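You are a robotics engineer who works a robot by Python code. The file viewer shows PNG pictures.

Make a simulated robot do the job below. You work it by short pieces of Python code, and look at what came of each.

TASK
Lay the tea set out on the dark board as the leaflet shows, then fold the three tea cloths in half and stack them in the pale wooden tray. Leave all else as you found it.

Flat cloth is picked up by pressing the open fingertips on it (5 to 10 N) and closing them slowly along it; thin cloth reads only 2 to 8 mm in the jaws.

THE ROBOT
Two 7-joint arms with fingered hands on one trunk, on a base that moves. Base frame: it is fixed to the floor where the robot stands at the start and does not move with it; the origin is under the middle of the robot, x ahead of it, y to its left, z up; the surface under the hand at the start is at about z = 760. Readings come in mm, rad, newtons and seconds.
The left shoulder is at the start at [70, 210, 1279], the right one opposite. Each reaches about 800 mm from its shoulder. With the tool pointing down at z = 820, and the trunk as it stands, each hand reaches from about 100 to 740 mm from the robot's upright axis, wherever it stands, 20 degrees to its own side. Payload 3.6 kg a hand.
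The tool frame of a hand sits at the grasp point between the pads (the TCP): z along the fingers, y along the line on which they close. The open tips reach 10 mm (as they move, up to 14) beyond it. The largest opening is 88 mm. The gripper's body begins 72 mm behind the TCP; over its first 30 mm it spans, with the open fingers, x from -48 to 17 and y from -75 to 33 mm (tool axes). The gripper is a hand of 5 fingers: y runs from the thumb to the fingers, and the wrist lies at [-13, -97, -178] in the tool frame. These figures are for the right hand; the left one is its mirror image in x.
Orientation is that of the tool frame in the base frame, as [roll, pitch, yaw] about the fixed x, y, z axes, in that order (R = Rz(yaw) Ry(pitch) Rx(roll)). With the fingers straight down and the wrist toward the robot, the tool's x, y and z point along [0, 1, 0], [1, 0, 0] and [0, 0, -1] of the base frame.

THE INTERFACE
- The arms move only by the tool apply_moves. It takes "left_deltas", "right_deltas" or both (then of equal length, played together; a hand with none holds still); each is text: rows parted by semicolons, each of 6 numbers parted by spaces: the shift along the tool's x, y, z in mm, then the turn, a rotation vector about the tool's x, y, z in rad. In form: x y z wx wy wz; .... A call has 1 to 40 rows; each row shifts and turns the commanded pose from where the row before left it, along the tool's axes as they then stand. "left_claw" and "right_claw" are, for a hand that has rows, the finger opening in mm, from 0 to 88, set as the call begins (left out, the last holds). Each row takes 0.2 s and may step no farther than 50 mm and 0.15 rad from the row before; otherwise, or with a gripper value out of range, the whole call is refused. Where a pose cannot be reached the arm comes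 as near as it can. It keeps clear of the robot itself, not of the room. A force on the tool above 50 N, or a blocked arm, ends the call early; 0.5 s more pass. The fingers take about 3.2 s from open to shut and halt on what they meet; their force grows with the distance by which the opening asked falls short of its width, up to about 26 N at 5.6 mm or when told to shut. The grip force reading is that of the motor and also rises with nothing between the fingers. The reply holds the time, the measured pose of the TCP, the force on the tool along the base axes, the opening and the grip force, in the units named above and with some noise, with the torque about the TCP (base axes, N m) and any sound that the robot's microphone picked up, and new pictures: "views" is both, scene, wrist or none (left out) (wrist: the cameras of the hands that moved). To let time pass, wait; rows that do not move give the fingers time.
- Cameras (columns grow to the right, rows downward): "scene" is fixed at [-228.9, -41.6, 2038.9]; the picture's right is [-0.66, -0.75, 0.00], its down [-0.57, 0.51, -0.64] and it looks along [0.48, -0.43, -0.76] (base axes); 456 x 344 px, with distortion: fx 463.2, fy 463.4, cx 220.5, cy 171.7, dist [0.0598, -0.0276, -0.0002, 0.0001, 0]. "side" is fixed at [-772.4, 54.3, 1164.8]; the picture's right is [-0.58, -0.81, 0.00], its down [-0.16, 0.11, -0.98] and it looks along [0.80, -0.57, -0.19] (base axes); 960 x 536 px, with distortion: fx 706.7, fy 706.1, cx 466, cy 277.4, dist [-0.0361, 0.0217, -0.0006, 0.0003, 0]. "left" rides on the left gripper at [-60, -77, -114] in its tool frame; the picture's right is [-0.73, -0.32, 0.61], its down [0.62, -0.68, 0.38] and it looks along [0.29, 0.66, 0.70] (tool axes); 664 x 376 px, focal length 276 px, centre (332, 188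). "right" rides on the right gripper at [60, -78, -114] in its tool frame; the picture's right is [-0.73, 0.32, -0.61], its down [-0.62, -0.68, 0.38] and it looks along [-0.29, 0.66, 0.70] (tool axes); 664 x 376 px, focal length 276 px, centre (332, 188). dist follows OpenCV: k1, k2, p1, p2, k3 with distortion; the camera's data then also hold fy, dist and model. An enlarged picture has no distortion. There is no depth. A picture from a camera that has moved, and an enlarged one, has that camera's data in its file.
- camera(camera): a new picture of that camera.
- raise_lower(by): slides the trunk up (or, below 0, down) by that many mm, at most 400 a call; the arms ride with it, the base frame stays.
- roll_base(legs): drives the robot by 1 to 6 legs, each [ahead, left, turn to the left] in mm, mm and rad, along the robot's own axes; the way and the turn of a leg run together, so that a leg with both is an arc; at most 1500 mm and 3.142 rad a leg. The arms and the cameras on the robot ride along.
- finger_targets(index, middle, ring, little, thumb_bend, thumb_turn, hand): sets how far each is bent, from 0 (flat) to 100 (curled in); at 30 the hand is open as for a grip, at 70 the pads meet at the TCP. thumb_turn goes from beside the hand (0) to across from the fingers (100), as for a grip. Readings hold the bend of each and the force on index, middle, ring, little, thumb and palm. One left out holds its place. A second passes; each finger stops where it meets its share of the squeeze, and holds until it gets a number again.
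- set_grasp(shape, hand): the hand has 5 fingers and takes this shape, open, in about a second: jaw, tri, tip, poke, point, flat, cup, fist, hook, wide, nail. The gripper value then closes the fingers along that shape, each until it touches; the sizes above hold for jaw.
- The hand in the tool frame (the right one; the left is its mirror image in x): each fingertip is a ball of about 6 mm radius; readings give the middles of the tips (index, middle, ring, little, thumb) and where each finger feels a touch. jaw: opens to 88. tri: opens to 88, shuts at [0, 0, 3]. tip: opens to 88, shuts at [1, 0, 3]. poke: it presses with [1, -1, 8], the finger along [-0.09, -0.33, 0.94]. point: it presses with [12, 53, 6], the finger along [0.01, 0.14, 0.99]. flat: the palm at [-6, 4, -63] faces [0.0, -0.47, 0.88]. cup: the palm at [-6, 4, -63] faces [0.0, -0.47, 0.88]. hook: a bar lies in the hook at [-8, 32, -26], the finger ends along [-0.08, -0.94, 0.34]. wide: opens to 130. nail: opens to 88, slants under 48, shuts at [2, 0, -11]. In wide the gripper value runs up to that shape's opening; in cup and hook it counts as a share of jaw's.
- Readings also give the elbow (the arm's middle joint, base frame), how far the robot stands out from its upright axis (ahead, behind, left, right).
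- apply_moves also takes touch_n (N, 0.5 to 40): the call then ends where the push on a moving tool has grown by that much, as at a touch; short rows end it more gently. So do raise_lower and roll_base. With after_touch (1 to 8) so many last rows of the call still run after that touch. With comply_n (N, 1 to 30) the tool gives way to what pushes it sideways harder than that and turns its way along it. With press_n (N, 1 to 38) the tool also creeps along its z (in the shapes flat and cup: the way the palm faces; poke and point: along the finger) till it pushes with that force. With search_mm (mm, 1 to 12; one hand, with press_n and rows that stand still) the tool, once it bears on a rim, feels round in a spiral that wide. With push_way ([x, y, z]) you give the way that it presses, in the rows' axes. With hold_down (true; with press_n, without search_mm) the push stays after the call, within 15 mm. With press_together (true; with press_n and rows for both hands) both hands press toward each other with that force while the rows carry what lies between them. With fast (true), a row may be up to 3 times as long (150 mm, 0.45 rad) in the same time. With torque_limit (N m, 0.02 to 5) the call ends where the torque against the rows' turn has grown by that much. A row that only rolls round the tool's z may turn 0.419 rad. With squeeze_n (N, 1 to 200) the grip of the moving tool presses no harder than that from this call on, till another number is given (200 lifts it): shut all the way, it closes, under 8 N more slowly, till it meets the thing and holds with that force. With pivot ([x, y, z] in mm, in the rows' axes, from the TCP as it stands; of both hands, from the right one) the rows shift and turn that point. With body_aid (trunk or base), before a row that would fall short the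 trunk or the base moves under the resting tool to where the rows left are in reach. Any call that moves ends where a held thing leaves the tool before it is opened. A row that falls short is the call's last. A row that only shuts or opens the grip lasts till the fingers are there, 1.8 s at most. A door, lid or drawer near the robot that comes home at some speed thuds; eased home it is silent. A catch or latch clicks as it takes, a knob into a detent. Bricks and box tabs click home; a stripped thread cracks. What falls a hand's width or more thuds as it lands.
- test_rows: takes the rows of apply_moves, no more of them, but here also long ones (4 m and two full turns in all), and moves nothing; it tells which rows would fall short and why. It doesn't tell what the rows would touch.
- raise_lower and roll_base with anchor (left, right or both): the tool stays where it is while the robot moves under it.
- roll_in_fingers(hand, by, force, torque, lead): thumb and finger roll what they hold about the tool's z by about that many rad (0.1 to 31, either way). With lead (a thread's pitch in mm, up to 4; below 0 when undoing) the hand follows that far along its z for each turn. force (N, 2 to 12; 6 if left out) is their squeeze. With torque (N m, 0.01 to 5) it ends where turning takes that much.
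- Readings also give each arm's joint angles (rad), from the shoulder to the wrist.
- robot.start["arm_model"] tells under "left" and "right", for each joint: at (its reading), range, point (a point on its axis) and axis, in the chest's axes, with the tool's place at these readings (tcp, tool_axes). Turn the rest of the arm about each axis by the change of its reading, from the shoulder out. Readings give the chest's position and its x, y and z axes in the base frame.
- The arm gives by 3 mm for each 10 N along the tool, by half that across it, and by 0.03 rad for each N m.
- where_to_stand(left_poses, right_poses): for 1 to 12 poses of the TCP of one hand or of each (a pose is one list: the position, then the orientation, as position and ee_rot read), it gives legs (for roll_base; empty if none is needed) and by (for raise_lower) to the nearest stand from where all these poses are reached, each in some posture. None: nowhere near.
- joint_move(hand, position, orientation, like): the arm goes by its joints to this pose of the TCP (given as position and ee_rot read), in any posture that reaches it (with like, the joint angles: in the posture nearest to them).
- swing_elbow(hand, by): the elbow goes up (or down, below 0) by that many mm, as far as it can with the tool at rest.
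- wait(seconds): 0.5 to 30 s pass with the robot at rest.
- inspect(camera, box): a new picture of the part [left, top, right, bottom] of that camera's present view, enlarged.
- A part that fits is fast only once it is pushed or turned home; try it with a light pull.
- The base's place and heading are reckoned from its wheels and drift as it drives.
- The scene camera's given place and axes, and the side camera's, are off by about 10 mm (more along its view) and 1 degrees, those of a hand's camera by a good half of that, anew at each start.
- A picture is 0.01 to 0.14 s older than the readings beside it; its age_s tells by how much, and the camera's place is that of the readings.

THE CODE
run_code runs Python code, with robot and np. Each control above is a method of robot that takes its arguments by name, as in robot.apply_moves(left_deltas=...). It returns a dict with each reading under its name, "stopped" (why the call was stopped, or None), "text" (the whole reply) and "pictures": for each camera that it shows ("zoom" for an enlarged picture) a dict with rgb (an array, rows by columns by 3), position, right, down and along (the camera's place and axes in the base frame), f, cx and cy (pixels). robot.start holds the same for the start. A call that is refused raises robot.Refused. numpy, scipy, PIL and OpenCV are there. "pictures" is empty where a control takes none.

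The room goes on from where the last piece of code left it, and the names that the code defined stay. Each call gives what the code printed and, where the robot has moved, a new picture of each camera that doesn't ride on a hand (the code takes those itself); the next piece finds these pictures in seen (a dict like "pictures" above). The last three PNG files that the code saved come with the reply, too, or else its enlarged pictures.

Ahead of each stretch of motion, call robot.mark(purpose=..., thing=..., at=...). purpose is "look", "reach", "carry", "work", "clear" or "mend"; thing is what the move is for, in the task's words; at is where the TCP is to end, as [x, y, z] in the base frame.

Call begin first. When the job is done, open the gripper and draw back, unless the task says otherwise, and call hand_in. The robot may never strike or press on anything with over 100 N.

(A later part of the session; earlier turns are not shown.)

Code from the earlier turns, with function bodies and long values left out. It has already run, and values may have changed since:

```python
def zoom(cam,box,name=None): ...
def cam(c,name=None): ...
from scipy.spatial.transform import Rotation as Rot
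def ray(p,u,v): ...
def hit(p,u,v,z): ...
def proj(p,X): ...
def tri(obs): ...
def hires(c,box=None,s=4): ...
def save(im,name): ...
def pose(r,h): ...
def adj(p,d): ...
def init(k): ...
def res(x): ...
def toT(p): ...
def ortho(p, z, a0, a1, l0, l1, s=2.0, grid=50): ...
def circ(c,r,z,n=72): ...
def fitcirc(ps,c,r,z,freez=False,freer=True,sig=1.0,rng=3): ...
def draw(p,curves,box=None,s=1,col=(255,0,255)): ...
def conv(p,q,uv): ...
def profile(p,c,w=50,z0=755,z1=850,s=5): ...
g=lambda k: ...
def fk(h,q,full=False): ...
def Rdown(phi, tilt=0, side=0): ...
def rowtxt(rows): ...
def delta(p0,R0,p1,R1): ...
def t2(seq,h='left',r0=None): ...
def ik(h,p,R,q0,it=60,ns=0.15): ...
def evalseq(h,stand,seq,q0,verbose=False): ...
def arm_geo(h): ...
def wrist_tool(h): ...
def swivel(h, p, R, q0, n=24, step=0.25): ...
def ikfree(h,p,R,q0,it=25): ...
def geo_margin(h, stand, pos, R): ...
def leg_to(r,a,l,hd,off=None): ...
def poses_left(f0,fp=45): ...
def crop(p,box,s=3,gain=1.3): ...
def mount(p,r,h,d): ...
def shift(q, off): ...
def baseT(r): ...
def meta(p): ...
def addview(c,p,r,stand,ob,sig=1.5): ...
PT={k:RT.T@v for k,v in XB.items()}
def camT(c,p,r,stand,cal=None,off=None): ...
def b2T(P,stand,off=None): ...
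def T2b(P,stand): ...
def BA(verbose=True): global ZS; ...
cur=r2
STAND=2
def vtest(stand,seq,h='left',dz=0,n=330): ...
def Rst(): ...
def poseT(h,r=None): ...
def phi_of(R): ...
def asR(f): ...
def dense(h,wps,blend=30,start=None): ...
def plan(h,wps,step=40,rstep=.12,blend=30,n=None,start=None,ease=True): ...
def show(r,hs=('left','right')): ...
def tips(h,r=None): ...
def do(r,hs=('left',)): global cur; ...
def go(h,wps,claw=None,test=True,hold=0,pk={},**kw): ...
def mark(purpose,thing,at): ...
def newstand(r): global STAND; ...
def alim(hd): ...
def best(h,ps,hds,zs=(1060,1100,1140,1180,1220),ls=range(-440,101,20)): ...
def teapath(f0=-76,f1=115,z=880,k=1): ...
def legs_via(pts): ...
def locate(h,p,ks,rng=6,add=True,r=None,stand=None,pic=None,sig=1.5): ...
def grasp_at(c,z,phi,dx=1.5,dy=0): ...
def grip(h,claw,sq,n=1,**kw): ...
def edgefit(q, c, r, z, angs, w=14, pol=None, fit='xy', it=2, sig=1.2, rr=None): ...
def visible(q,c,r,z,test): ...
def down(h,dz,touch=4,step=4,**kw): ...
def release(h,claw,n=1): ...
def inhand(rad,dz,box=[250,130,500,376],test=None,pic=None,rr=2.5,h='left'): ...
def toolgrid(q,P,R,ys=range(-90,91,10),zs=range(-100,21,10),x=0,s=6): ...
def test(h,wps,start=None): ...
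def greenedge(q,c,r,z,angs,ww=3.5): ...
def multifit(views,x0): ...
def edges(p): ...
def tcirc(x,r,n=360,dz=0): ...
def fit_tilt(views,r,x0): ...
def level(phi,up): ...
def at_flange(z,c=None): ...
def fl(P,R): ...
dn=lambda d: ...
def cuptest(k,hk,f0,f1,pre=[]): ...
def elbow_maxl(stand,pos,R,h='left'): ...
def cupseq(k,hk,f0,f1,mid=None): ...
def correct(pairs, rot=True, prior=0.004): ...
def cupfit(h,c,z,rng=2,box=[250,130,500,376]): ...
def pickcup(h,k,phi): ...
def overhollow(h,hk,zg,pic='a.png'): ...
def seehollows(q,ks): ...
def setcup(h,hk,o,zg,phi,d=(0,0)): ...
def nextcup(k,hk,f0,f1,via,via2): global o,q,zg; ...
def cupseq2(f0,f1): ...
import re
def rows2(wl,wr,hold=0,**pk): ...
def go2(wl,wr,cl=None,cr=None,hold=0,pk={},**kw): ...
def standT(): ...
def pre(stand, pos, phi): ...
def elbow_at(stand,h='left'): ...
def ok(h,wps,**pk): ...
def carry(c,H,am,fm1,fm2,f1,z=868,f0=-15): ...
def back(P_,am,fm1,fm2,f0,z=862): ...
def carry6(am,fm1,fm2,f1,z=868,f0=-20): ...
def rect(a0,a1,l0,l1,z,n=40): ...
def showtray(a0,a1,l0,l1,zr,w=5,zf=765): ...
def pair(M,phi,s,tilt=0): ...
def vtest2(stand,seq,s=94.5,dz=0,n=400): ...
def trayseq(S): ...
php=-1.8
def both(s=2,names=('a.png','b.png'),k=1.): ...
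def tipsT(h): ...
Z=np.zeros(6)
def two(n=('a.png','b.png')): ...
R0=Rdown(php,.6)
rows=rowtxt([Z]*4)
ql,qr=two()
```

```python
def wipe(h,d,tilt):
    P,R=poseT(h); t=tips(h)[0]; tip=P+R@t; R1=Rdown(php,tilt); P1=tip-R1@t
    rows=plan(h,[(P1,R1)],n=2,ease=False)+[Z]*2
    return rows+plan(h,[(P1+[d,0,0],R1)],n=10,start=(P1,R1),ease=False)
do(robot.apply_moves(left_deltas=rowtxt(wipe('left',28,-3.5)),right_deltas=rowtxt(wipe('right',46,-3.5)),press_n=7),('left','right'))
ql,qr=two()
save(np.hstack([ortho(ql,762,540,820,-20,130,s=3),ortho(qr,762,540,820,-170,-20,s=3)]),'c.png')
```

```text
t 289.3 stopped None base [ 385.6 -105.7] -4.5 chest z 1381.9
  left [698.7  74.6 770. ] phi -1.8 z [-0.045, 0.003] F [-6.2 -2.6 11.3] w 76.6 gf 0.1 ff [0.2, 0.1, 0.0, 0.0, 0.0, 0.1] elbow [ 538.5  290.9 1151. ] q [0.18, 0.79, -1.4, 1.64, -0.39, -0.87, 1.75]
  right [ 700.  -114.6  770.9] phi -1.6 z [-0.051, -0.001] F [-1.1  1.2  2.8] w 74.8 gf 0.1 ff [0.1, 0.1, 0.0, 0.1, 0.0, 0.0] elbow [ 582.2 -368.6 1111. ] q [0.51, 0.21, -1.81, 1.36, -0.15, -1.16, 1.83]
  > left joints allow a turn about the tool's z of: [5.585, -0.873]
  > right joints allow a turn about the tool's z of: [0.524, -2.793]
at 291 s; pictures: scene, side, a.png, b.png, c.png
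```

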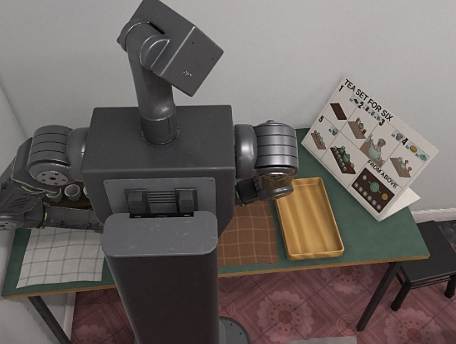

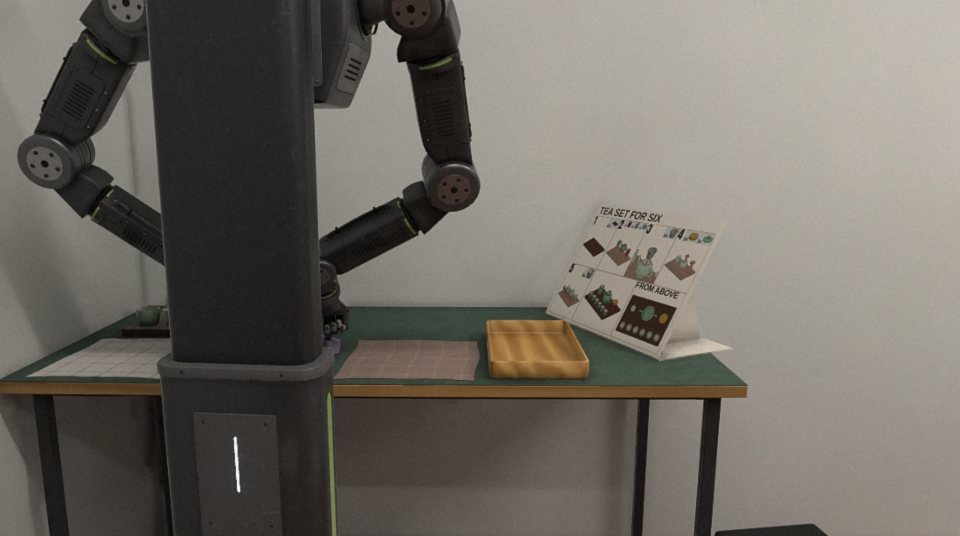

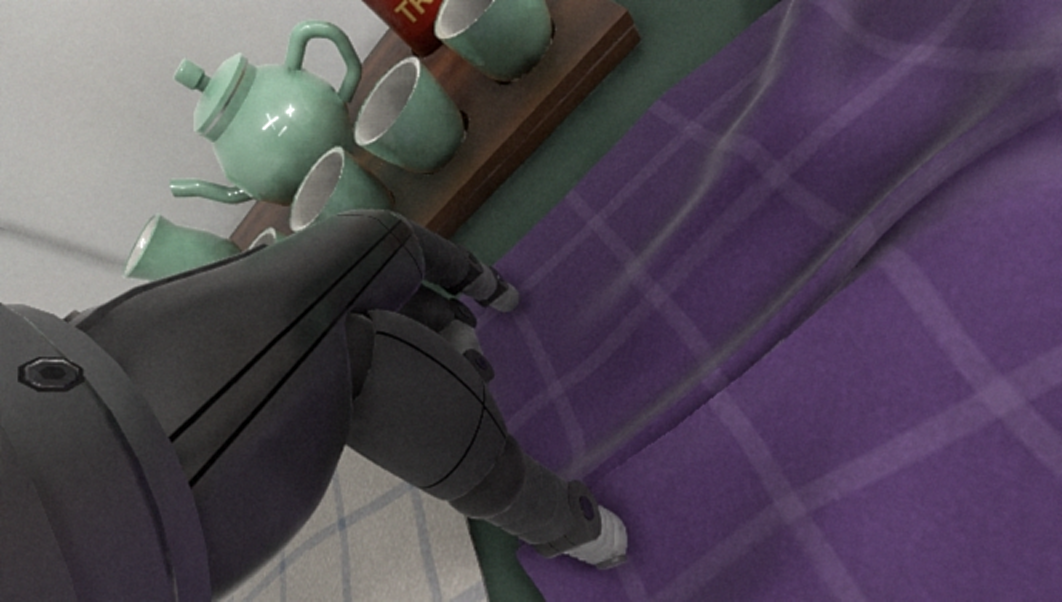

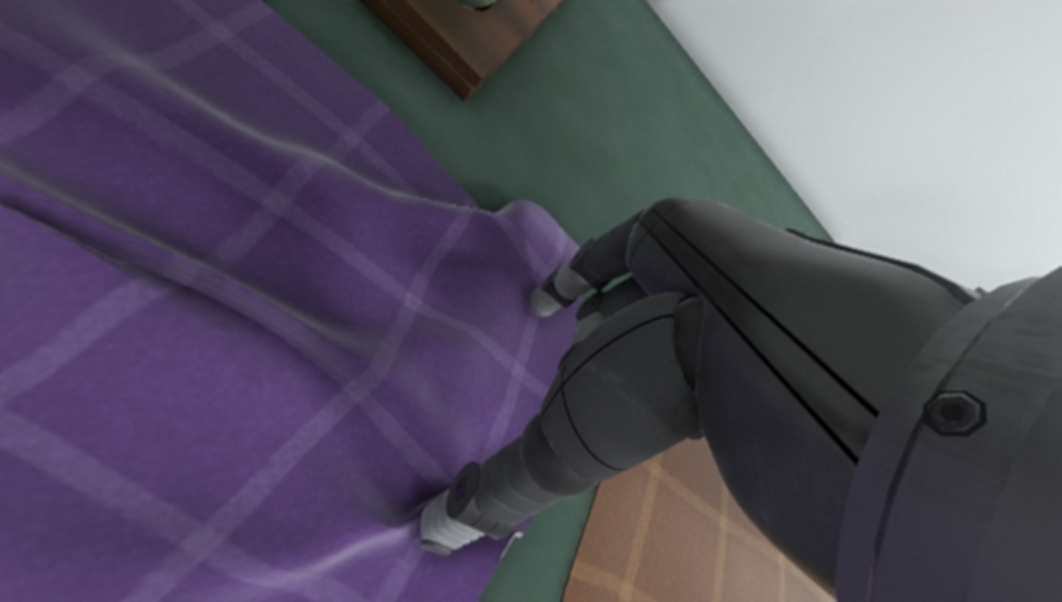

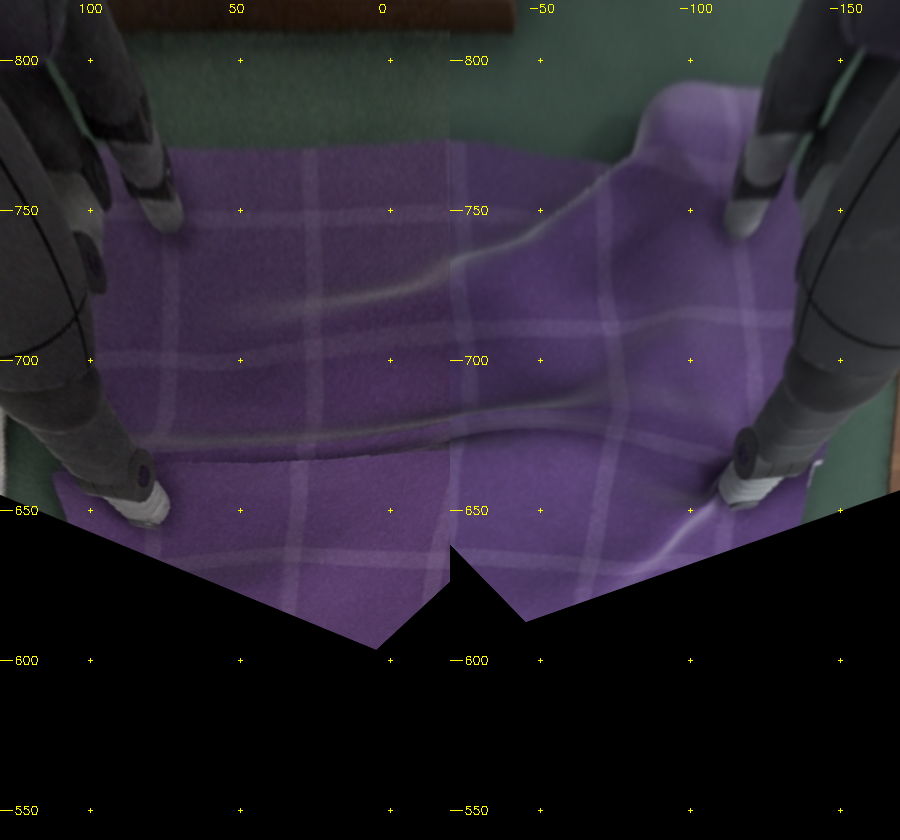

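```python
PL,RL=poseT('left'); PR,RR=poseT('right')
mark('reach','purple tea cloth',(668,-114,770))
go2([(PL+[0,0,18],RL),((661.5,75,789),R0)],[(PR+[0,0,18],RR),((668,-113,789),R0)],cl=29,cr=29,hold=3,pk=dict(step=9,blend=8,ease=False))
ql,qr=both(s=3,k=.6)
save(np.hstack([ortho(ql,762,560,800,-20,130,s=3.5),ortho(qr,762,560,800,-170,-20,s=3.5)]),'c.png'); print(tipsT('left')[[0,4]],tipsT('right')[[0,4]])
```

```text
t 293.8 stopped None base [ 385.6 -105.7] -4.5 chest z 1381.6
  left [662.4  76.3 786.2] phi -1.5 z [-0.011, -0.002] F [-2.2 -1.5 -1.2] w 29.4 gf 0.1 ff [0.0, 0.1, 0.1, 0.1, 0.0, 0.0] elbow [ 514.3  305.5 1158. ] q [0.08, 0.85, -1.39, 1.76, -0.52, -0.95, 1.82]
  right [ 670.3 -113.1  788.4] phi -1.6 z [0.002, -0.002] F [-0.2 -0.3  0.3] w 26.5 gf 0.0 ff [0.0, 0.0, 0.0, 0.0, 0.0, 0.0] elbow [ 569.6 -380.2 1107. ] q [0.47, 0.25, -1.85, 1.49, -0.26, -1.29, 1.88]
  > left_mean force: [-2.43, 0.55, -1.21]
  > right_mean force: [-0.52, -0.11, 0.35]
  > left joints allow a turn about the tool's z of: [5.236, -1.396]
  > right joints allow a turn about the tool's z of: [0.698, -3.491]
[[683.1  75.4 782.5]
 [643.2  77.4 784.3]] [[ 689.9 -114.3  785.2]
 [ 648.9 -112.9  786.2]]
at 294 s; pictures: scene, side, a.png, b.png, c.png
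```

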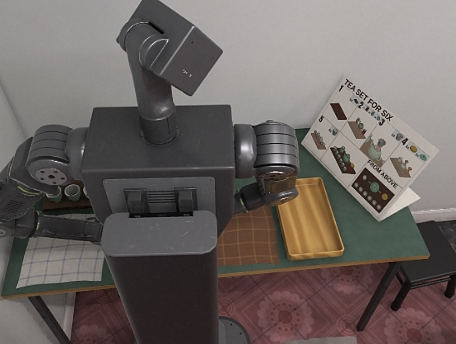

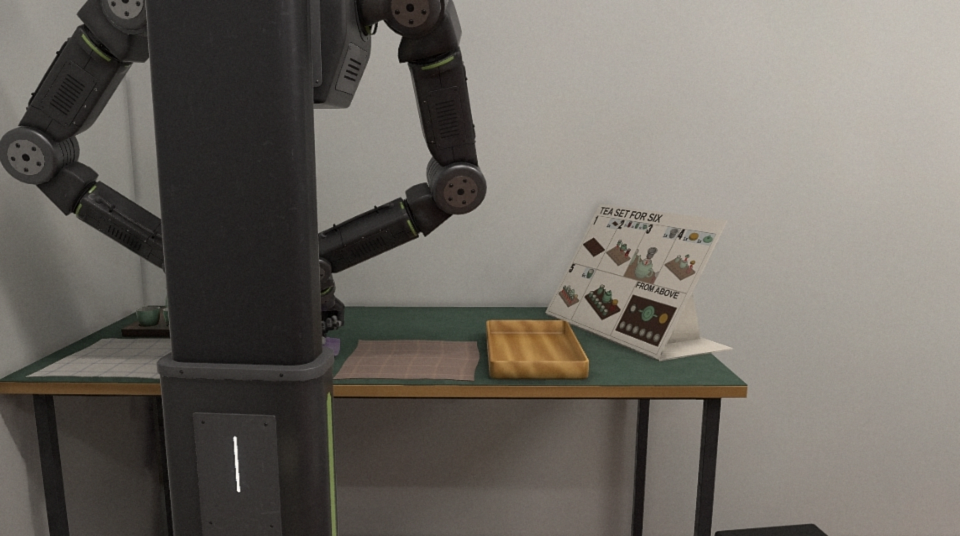

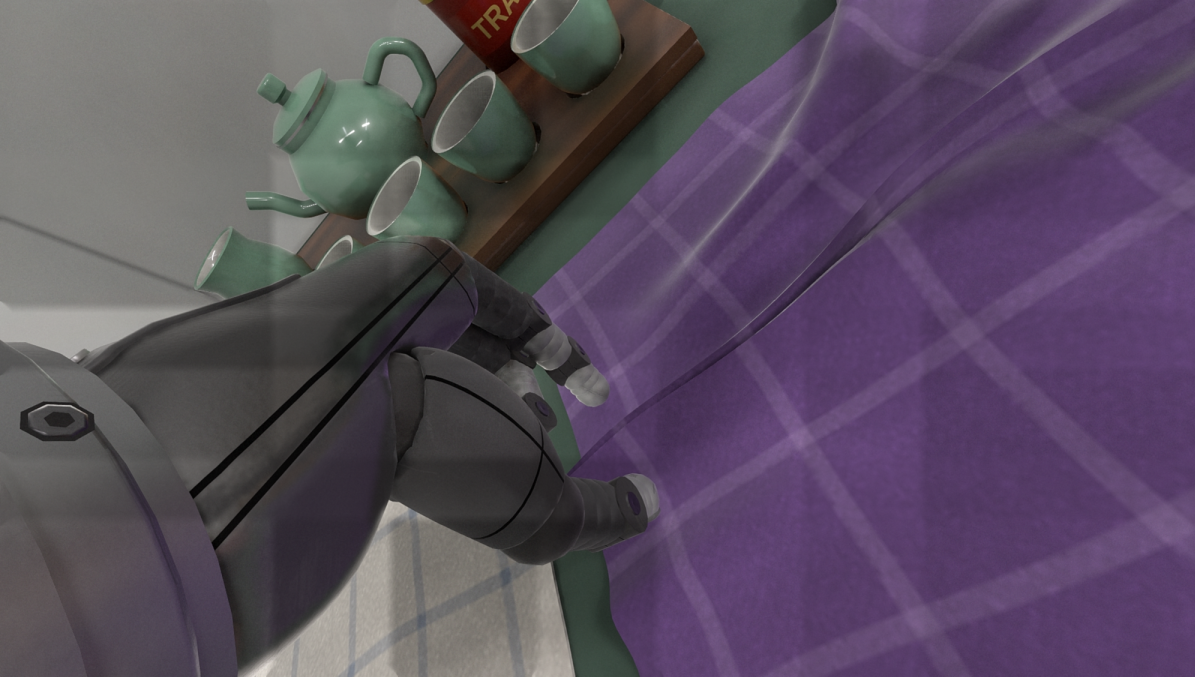

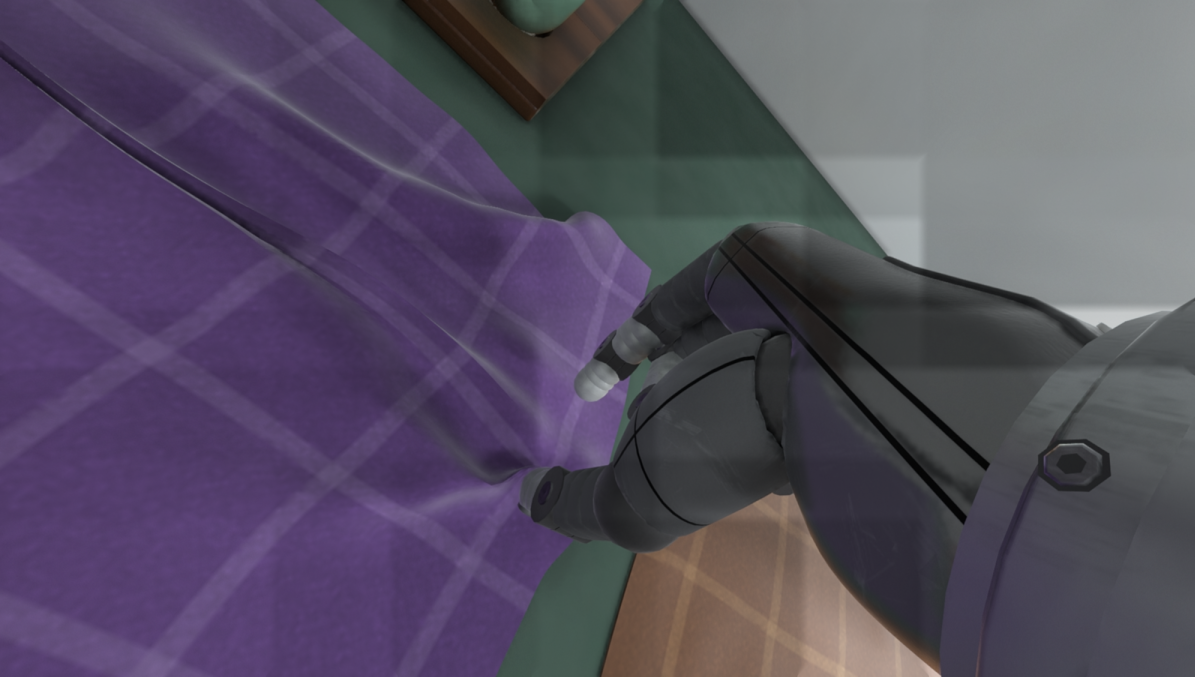

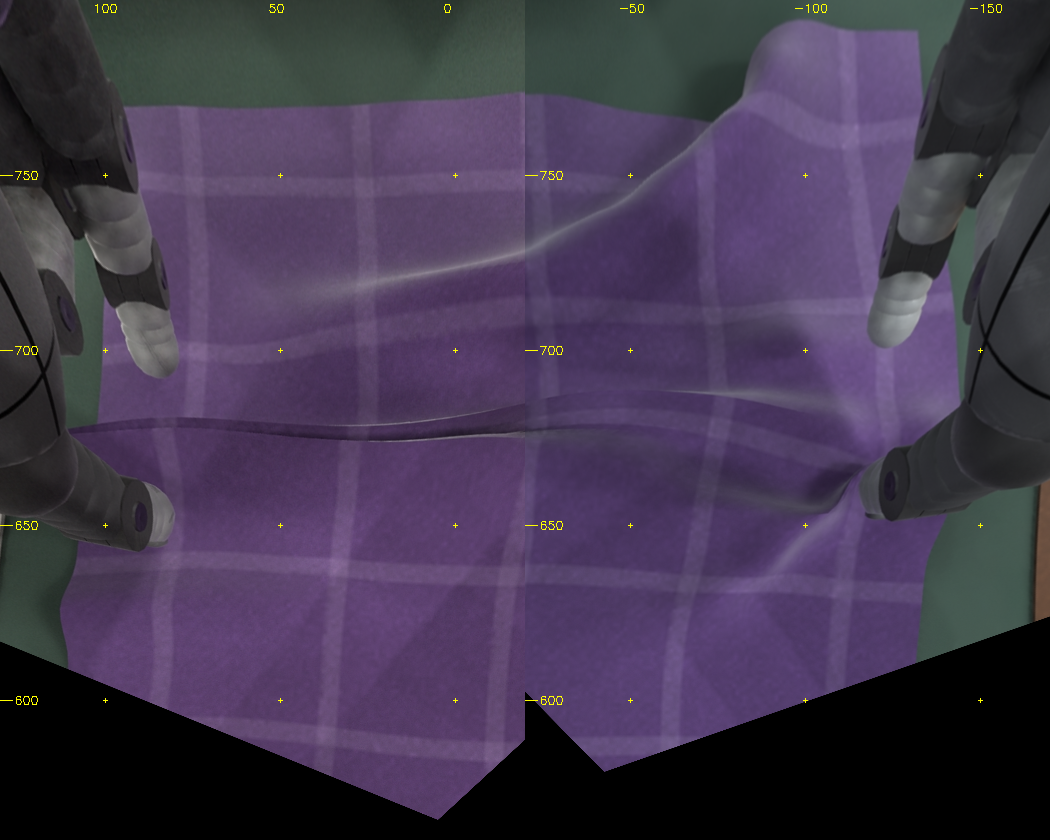

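```python
mark('work','purple tea cloth',(670,-113,769))
R0=Rdown(php,1.)
go2([((667.5,76,770.8),R0)],[((670,-113,770),R0)],hold=4,pk=dict(step=6,ease=False),press_n=6)
print(tipsT('left')[[0,4]],tipsT('right')[[0,4]])
rows=rowtxt([Z]*6)
do(robot.apply_moves(left_deltas=rows,right_deltas=rows,left_claw=0,right_claw=0,press_n=6,squeeze_n=7.5),('left','right'))
print(tips('left')[[0,4]],tips('right')[[0,4]])
def close2(box=(260,140,440,320)):
    a=zoom('left',list(box))['rgb']; b=zoom('right',[664-box[2],box[1],664-box[0],box[3]])['rgb']; save(np.hstack([a,b]),'a.png')
close2()
```

```text
t 296.0 stopped None base [ 385.6 -105.7] -4.5 chest z 1381.6
  left [667.6  75.8 771.1] phi -2.1 z [0.013, -0.002] F [-3.3  0.2  5.2] w 27.6 gf 0.0 ff [0.0, 0.0, 0.0, 0.0, 0.0, 0.0] elbow [ 512.7  295.7 1150. ] q [0.08, 0.81, -1.38, 1.67, -0.57, -0.91, 1.85]
  right [ 669.3 -112.8  770.7] phi -1.7 z [0.014, 0.005] F [0.2 0.  5.3] w 29.0 gf 0.0 ff [0.1, 0.0, 0.0, 0.0, 0.1, 0.1] elbow [ 562.3 -371.8 1102. ] q [0.44, 0.22, -1.85, 1.4, -0.3, -1.23, 1.91]
  > left_mean force: [-2.2, 2.1, 10.67]
  > right_mean force: [-0.09, -0.09, 10.64]
  > left joints allow a turn about the tool's z of: [5.585, -1.571]
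  > right joints allow a turn about the tool's z of: [0.698, -3.316]
[[687.5  75.1 768.9]
 [645.7  76.6 768.2]] [[ 689.  -114.   767.8]
 [ 648.7 -112.3  768.1]]
t 299.2 stopped None base [ 385.6 -105.7] -4.5 chest z 1381.8
  left [667.   73.7 770.1] phi -2.0 z [0.017, -0.006] F [-1.9 -3.7  6.1] w 4.6 gf 7.7 ff [0.0, 0.0, 0.0, 0.1, 0.0, 0.0] elbow [ 511.9  295.1 1149. ] q [0.07, 0.8, -1.38, 1.67, -0.59, -0.91, 1.86]
  right [ 667.5 -112.   771.3] phi -2.1 z [0.018, 0.006] F [-2.8  1.1  5.2] w 0.9 gf 7.4 ff [0.0, 0.0, 0.0, 0.0, 0.0, 0.1] elbow [ 560.4 -370.8 1101. ] q [0.44, 0.22, -1.84, 1.4, -0.3, -1.24, 1.92]
  > left_mean force: [-2.99, -1.0, 5.18]
  > right_mean force: [-1.53, 2.54, 6.35]
  > left joints allow a turn about the tool's z of: [5.585, -1.571]
  > right joints allow a turn about the tool's z of: [0.698, -3.316]
[[ -1.6  -1.2   2.1]
 [  0.3 -13.1   3. ]] [[  2.3  -2.1   2.5]
 [ -1.4 -15.1   2.6]]
at 299 s; pictures: scene, side, a.png
```

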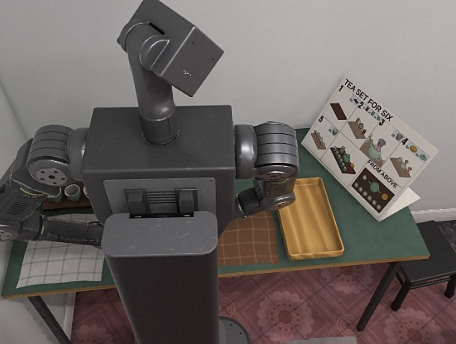

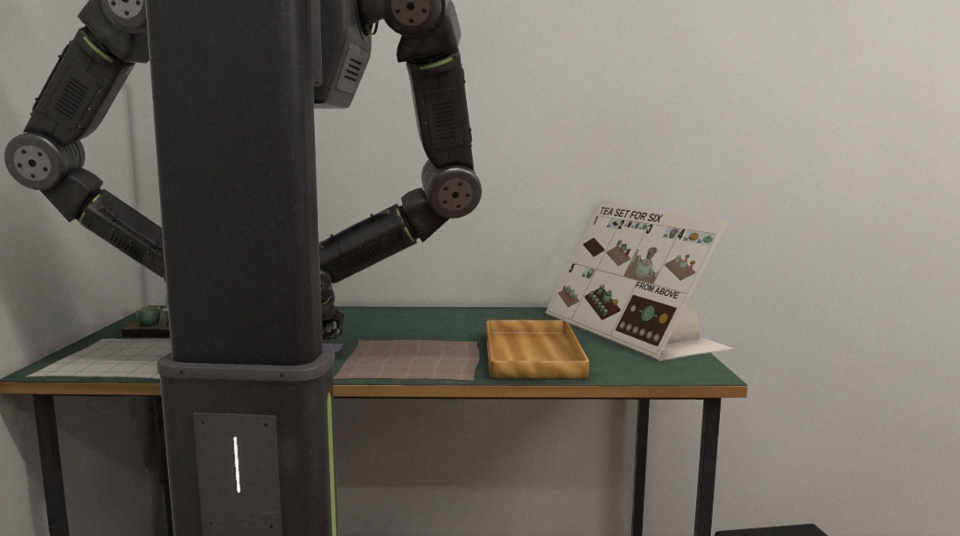

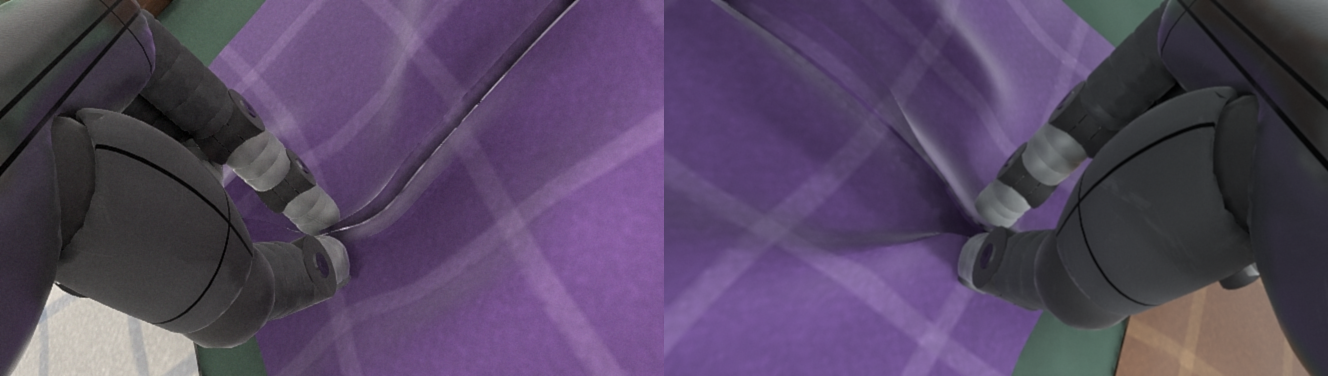

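```python
mark('work','purple tea cloth',(668,-112,890))
PL,RL=poseT('left'); PR,RR=poseT('right')
go2([(PL+[0,0,36],RL)],[(PR+[0,0,36],RR)],pk=dict(step=8))
print(tips('left')[[0,4]],tips('right')[[0,4]])
ql,qr=two()
```

```text
t 301.2 stopped None base [ 385.6 -105.7] -4.5 chest z 1381.6
  left [667.2  76.  803.3] phi -2.0 z [0.015, -0.005] F [-2.3 -1.1 -1.8] w 2.8 gf 7.5 ff [0.0, 0.1, 0.1, 0.0, 0.0, 0.0] elbow [ 511.8  312.4 1164. ] q [0.06, 0.88, -1.36, 1.82, -0.54, -0.97, 1.79]
  right [ 669.1 -112.5  805.6] phi -2.1 z [0.021, 0.004] F [-0.1  1.   0.1] w 0.5 gf 7.4 ff [0.1, 0.0, 0.1, 0.0, 0.0, 0.1] elbow [ 564.9 -387.3 1107. ] q [0.46, 0.27, -1.82, 1.57, -0.29, -1.34, 1.85]
  > left joints allow a turn about the tool's z of: [5.061, -1.396]
  > right joints allow a turn about the tool's z of: [0.698, -3.665]
[[ -1.8  -1.9   1.1]
 [  2.1 -13.1   2. ]] [[  2.3  -2.1   2.5]
 [ -1.4 -14.5   3.1]]
at 301 s; pictures: scene, side, a.png, b.png
```

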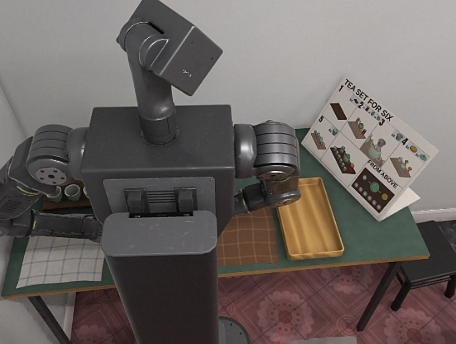

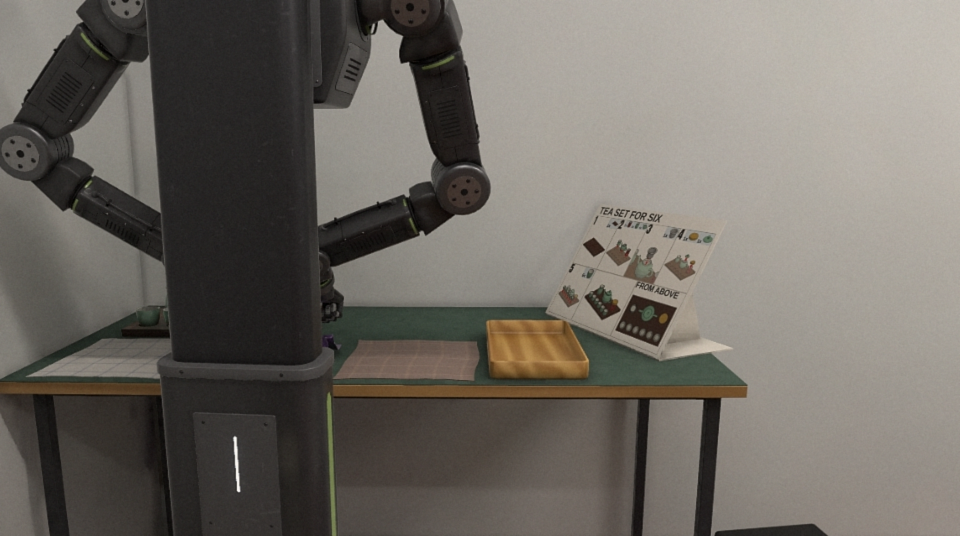

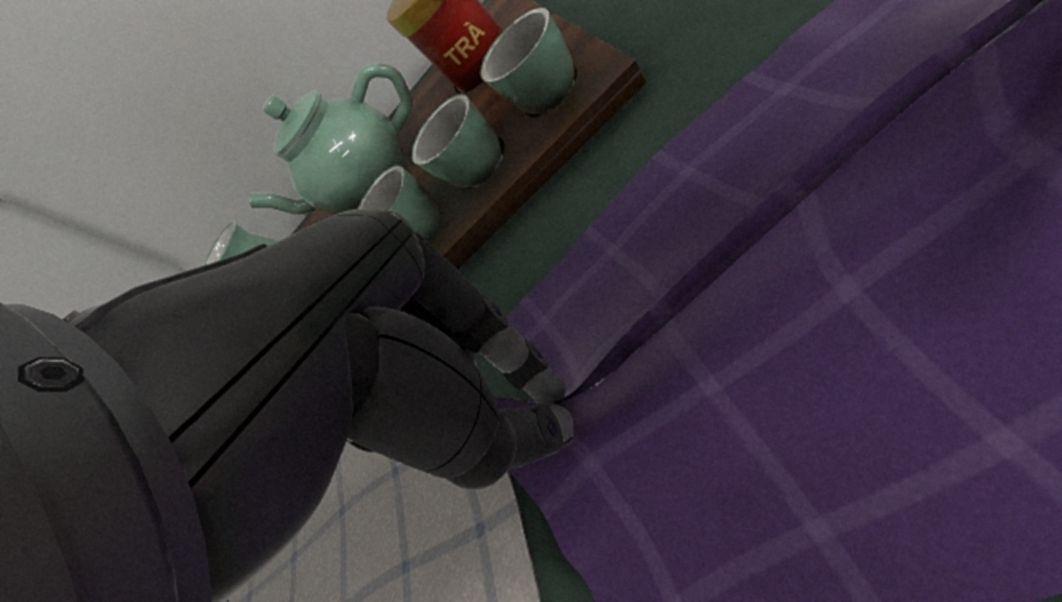

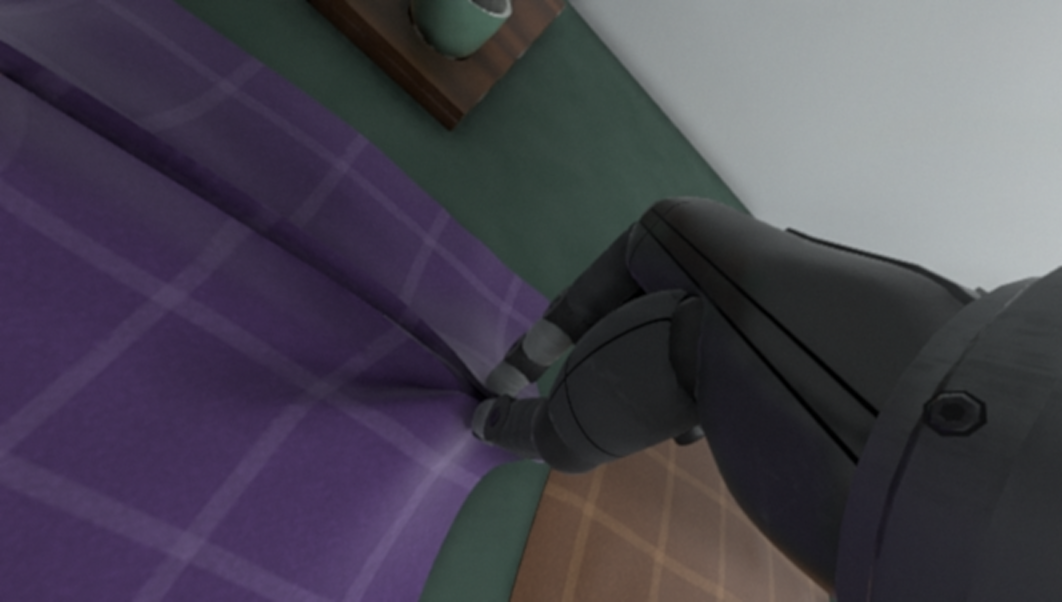

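```python
def setpair():
    global PAIR
    PL,RL=poseT('left'); PR,RR=poseT('right'); d=PL-PR
    ph=np.degrees(np.arctan2(-d[0],d[1])); PAIR=dict(s=np.hypot(d[0],d[1])/2); print('pair',(PL+PR)/2,round(ph,1),PAIR)
def pairnow():
    PL,RL=poseT('left'); PR,RR=poseT('right'); d=PL-PR
    return (PL+PR)/2,np.degrees(np.arctan2(-d[0],d[1]))
def prows(wps,step=30,rstep=.08,blend=30,hold=0,n=None,ease=True,start=None):
    # wps: (M,phi[,tilt]); both hands keep their distance
    M0,ph0=pairnow(); t0=np.degrees(np.arcsin(np.clip(poseT('left')[1][2,1],-1,1)))
    W=[(np.array(w[0],float),Rdown(w[1],w[2] if len(w)>2 else 1.)) for w in wps]
    st0=(M0,Rdown(ph0,t0)); rr=plan('left',W,step=step,rstep=rstep,blend=blend,n=n,ease=ease,start=st0)
    P,R=st0; path=[]
    for r_ in rr:
        P=P+R@r_[:3]; R=R@Rot.from_rotvec(r_[3:]).as_matrix(); path.append((P,R))
    a={}
    for h,sg in(('left',1),('right',-1)):
        p0,R0_=poseT(h); e=p0-(M0+sg*PAIR['s']*st0[1][:,0]); eR=Rot.from_matrix(st0[1].T@R0_).as_rotvec(); rows=[]
        for i,(P,R) in enumerate(path):
            k=max(0,1-(i+1)/min(len(path),5)); p1=P+sg*PAIR['s']*R[:,0]+e*k; R1=R@Rot.from_rotvec(eR*k).as_matrix()
            rows.append(delta(p0,R0_,p1,R1)); p0,R0_=p1,R1
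        a[h+'_deltas']=rowtxt(rows+[Z]*hold)
    return a
def ptest(wps,**pk):
    a=prows(wps,**pk); t=robot.test_rows(**a)['text']
    if t.startswith('every'): return 'OK %d'%(a['left_deltas'].count(';')+1)
    return ' || '.join(ln[:1]+' '+(re.search(r'\((row \d+: [^;(]*)',ln).group(1) if re.search(r'\((row \d+: [^;(]*)',ln) else ln[:80]) for ln in t.split('\n') if 'fall short' in ln)
def pgo(wps,pk={},**kw):
    t=ptest(wps,**pk)
    if not t.startswith('OK'): print('NOT RUN',t); raise RuntimeError('reach')
    r=do(robot.apply_moves(**prows(wps,**pk),**kw),('left','right')); M,ph=pairnow(); print('pair',M,round(ph,1),np.linalg.norm(poseT('left')[0]-poseT('right')[0]).round(1)); return r
setpair(); M,ph=pairnow()
pgo([((M[0],M[1],885),ph),((682,-48,922),-4)],pk=dict(step=16,blend=25))
print(tips('left')[[0,4]],tips('right')[[0,4]])
ql,qr=two()
```

```text
pair [668.2 -18.2 804.5] 0.6 {'s': np.float64(94.22532833585667)}
t 303.6 stopped None base [ 385.6 -105.7] -4.5 chest z 1381.3
  left [687.7  45.4 922.2] phi -3.8 z [0.02, 0.006] F [-2.6 -1.2 -1.1] w 2.8 gf 7.7 ff [0.0, 0.1, 0.0, 0.0, 0.0, 0.0] elbow [ 530.4  334.4 1192.9] q [0.16, 0.99, -1.31, 2.27, -0.3, -1.25, 1.53]
  right [ 675.7 -141.7  922.3] phi -3.7 z [0.013, 0.001] F [0.1 0.5 0.1] w 0.5 gf 7.1 ff [0.0, 0.1, 0.1, 0.0, 0.0, 0.1] elbow [ 421.5 -397.2 1083. ] q [-0.1, 0.33, -1.06, 2.06, -0.51, -1.41, 1.09]
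  > left joints allow a turn about the tool's z of: [1.571, -0.175]
  > right joints allow a turn about the tool's z of: [0.524, -5.411]
pair [681.7 -48.1 922.2] -3.7 187.4
[[ -1.8  -1.9   1.1]
 [  2.1 -13.1   2. ]] [[  2.3  -2.1   2.5]
 [ -1.4 -14.5   3.1]]
at 304 s; pictures: scene, side, a.png, b.png
```

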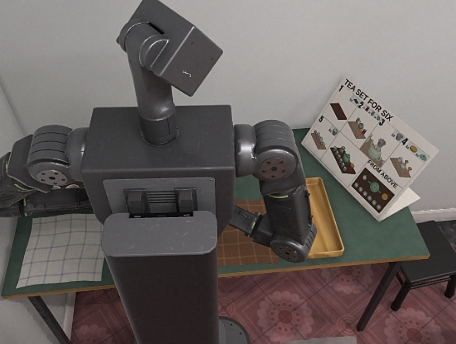

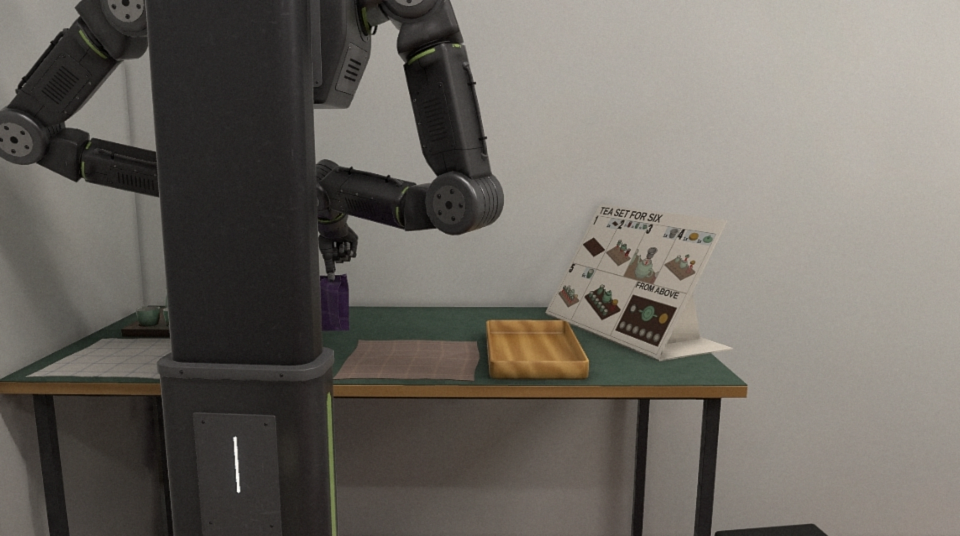

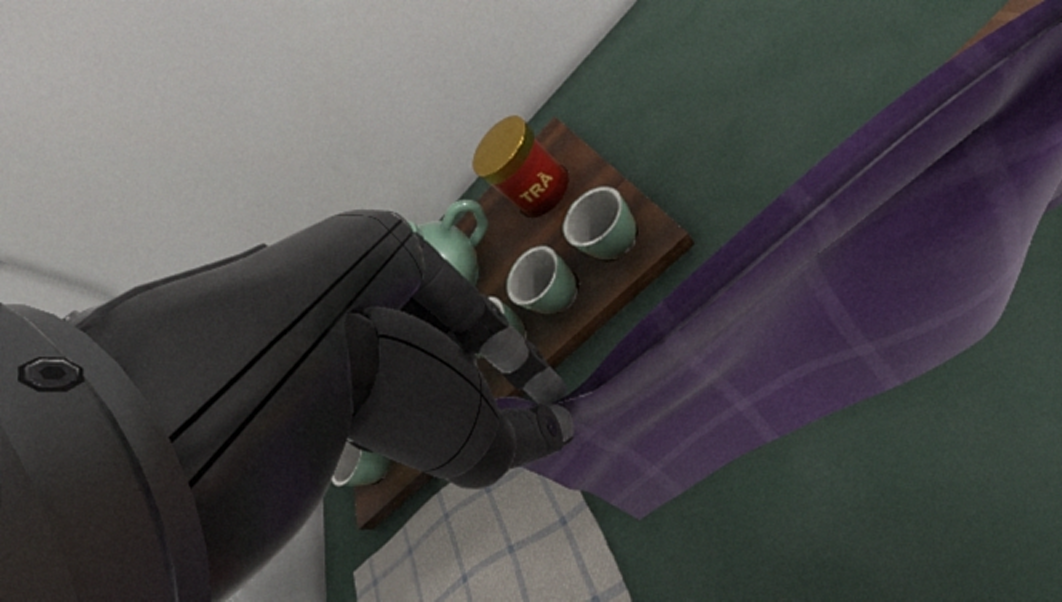

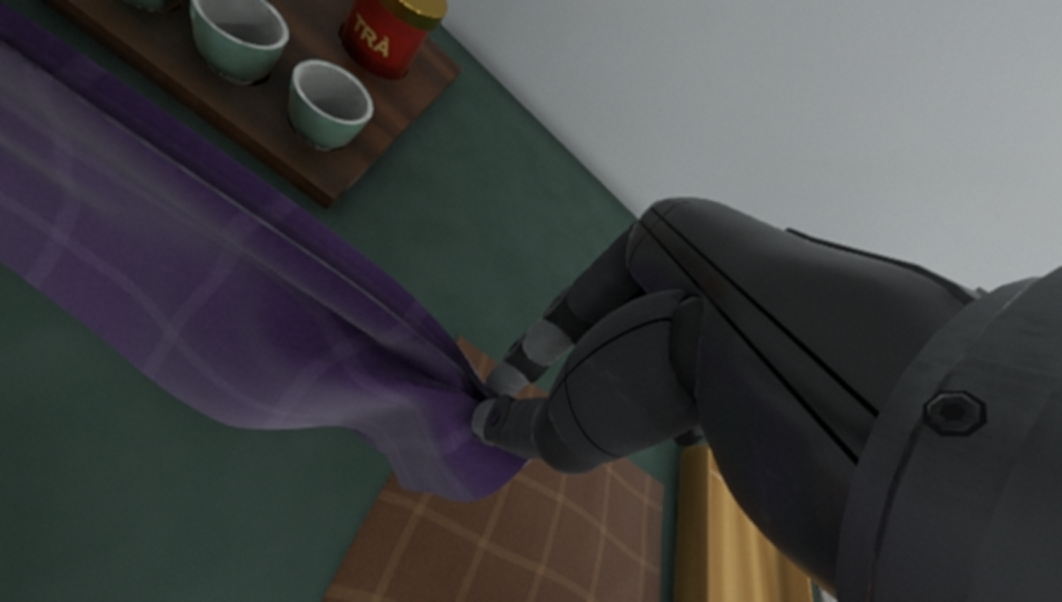

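```python
ST=(408,-104,-57)
print(vtest2(ST,[((670,-450,922),-75,1,ST)]+trayseq(ST),s=94))
pz=zoom('side',[300,255,380,345]); save(pz['rgb'],'c.png')
mark('carry','purple tea cloth',(592,-495,778))
r=robot.roll_base(legs=legs_via([ST])); newstand(r); do(r,('left','right')); print(pairnow())
ql,qr=two()
```

```text
OK
t 307.0 stopped None base [ 411.3 -104.6] -55.9 chest z 1381.3
  left [ 715.7 -247.1  921.9] phi -55.7 z [0.017, -0.012] F [-2.3  1.5 -1.7] w 2.8 gf 7.3 ff [0.1, 0.0, 0.0, 0.0, 0.0, 0.1] elbow [ 845.8   55.3 1193. ] q [0.16, 0.99, -1.31, 2.26, -0.3, -1.25, 1.53]
  right [ 560.9 -352.5  922.4] phi -55.6 z [0.007, -0.016] F [ 0.2 -0.2  0.6] w 0.5 gf 7.6 ff [0.0, 0.0, 0.1, 0.1, 0.0, 0.0] elbow [ 202.8 -309.8 1083. ] q [-0.1, 0.33, -1.06, 2.06, -0.52, -1.41, 1.09]
(array([ 638.3, -299.8,  922.1]), np.float64(-55.74718179401345))
at 307 s; pictures: scene, side, c.png, a.png, b.png
```

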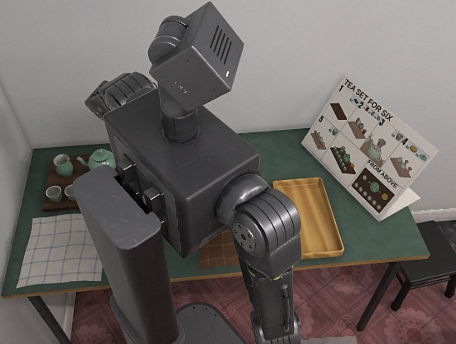

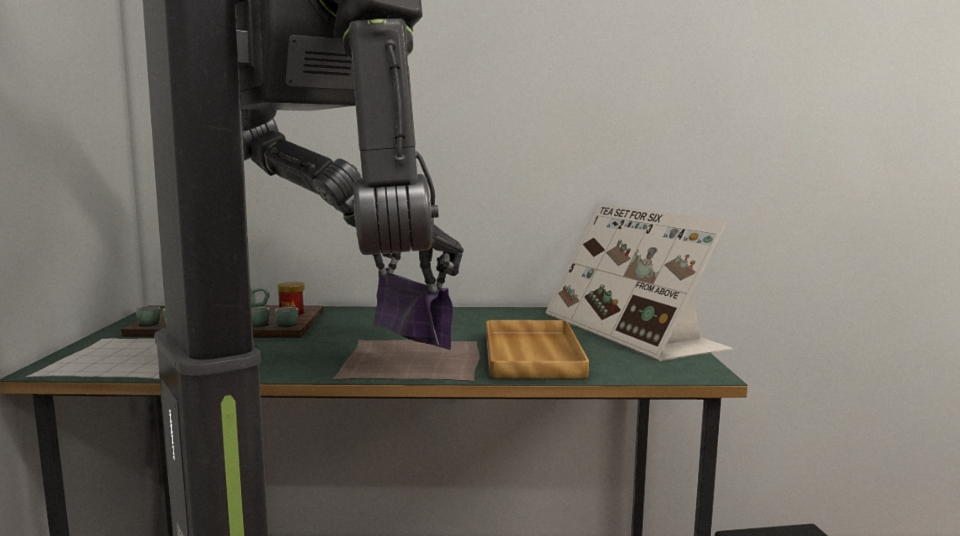

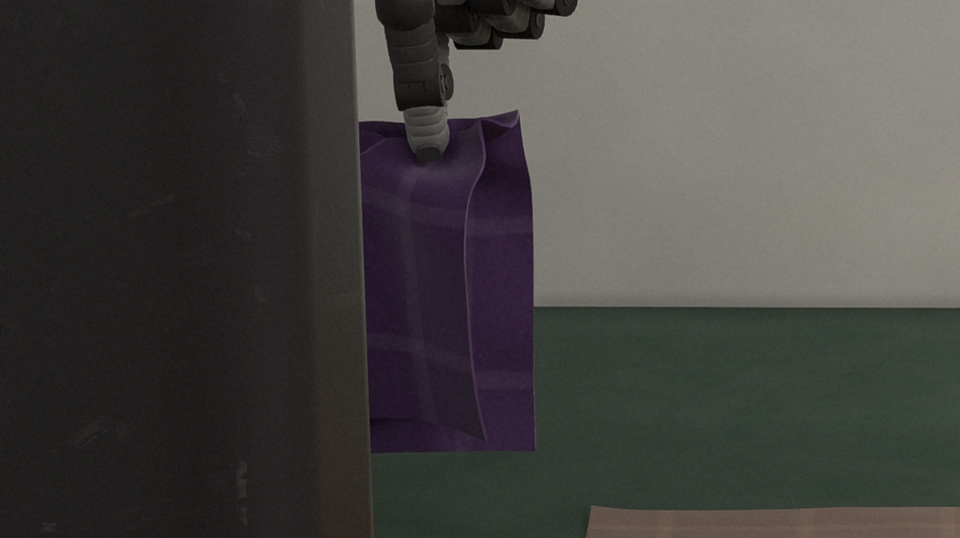

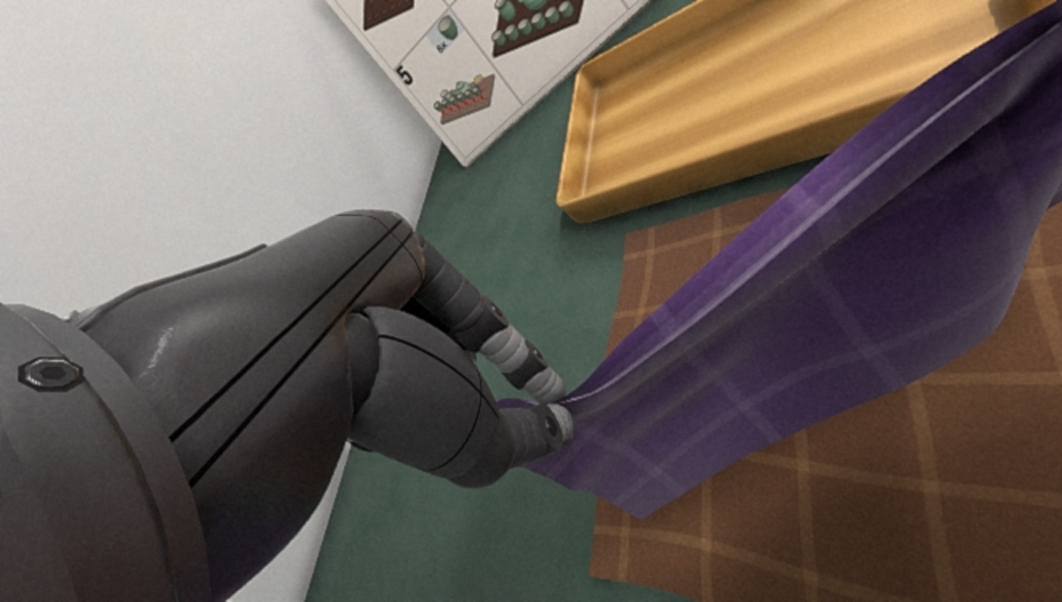

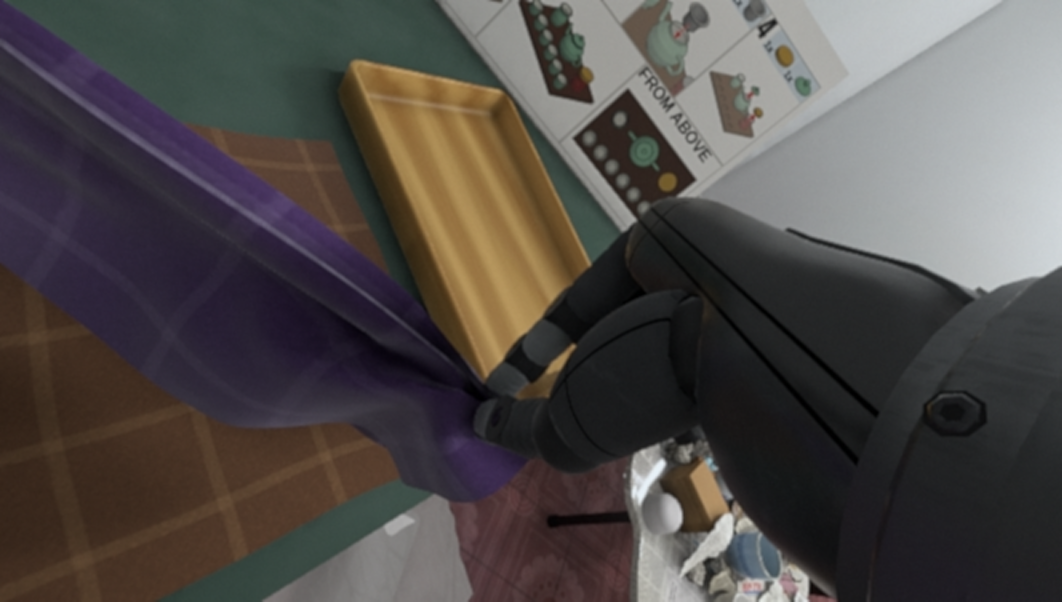

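```python
def traylines(): return [rect(537,835,-613,-438,795),rect(541,831,-608,-443,795),rect(539,833,-611,-440,759)]
pl=hires('left',[200,0,664,200],s=3); ql=camT('left',pl,cur,STAND); pr=hires('right',[180,0,460,260],s=3); qr=camT('right',pr,cur,STAND)
ex=np.array([PT[k] for k in('bBL','bBR','bFL','bFR','lfBL')])
save(draw(ql,traylines()+[ex]),'a.png'); save(draw(qr,traylines()+[ex]),'b.png')
pz=zoom('side',[350,250,490,360]); save(pz['rgb'],'c.png')
```

```text
at 307 s; pictures: a.png, b.png, c.png
```

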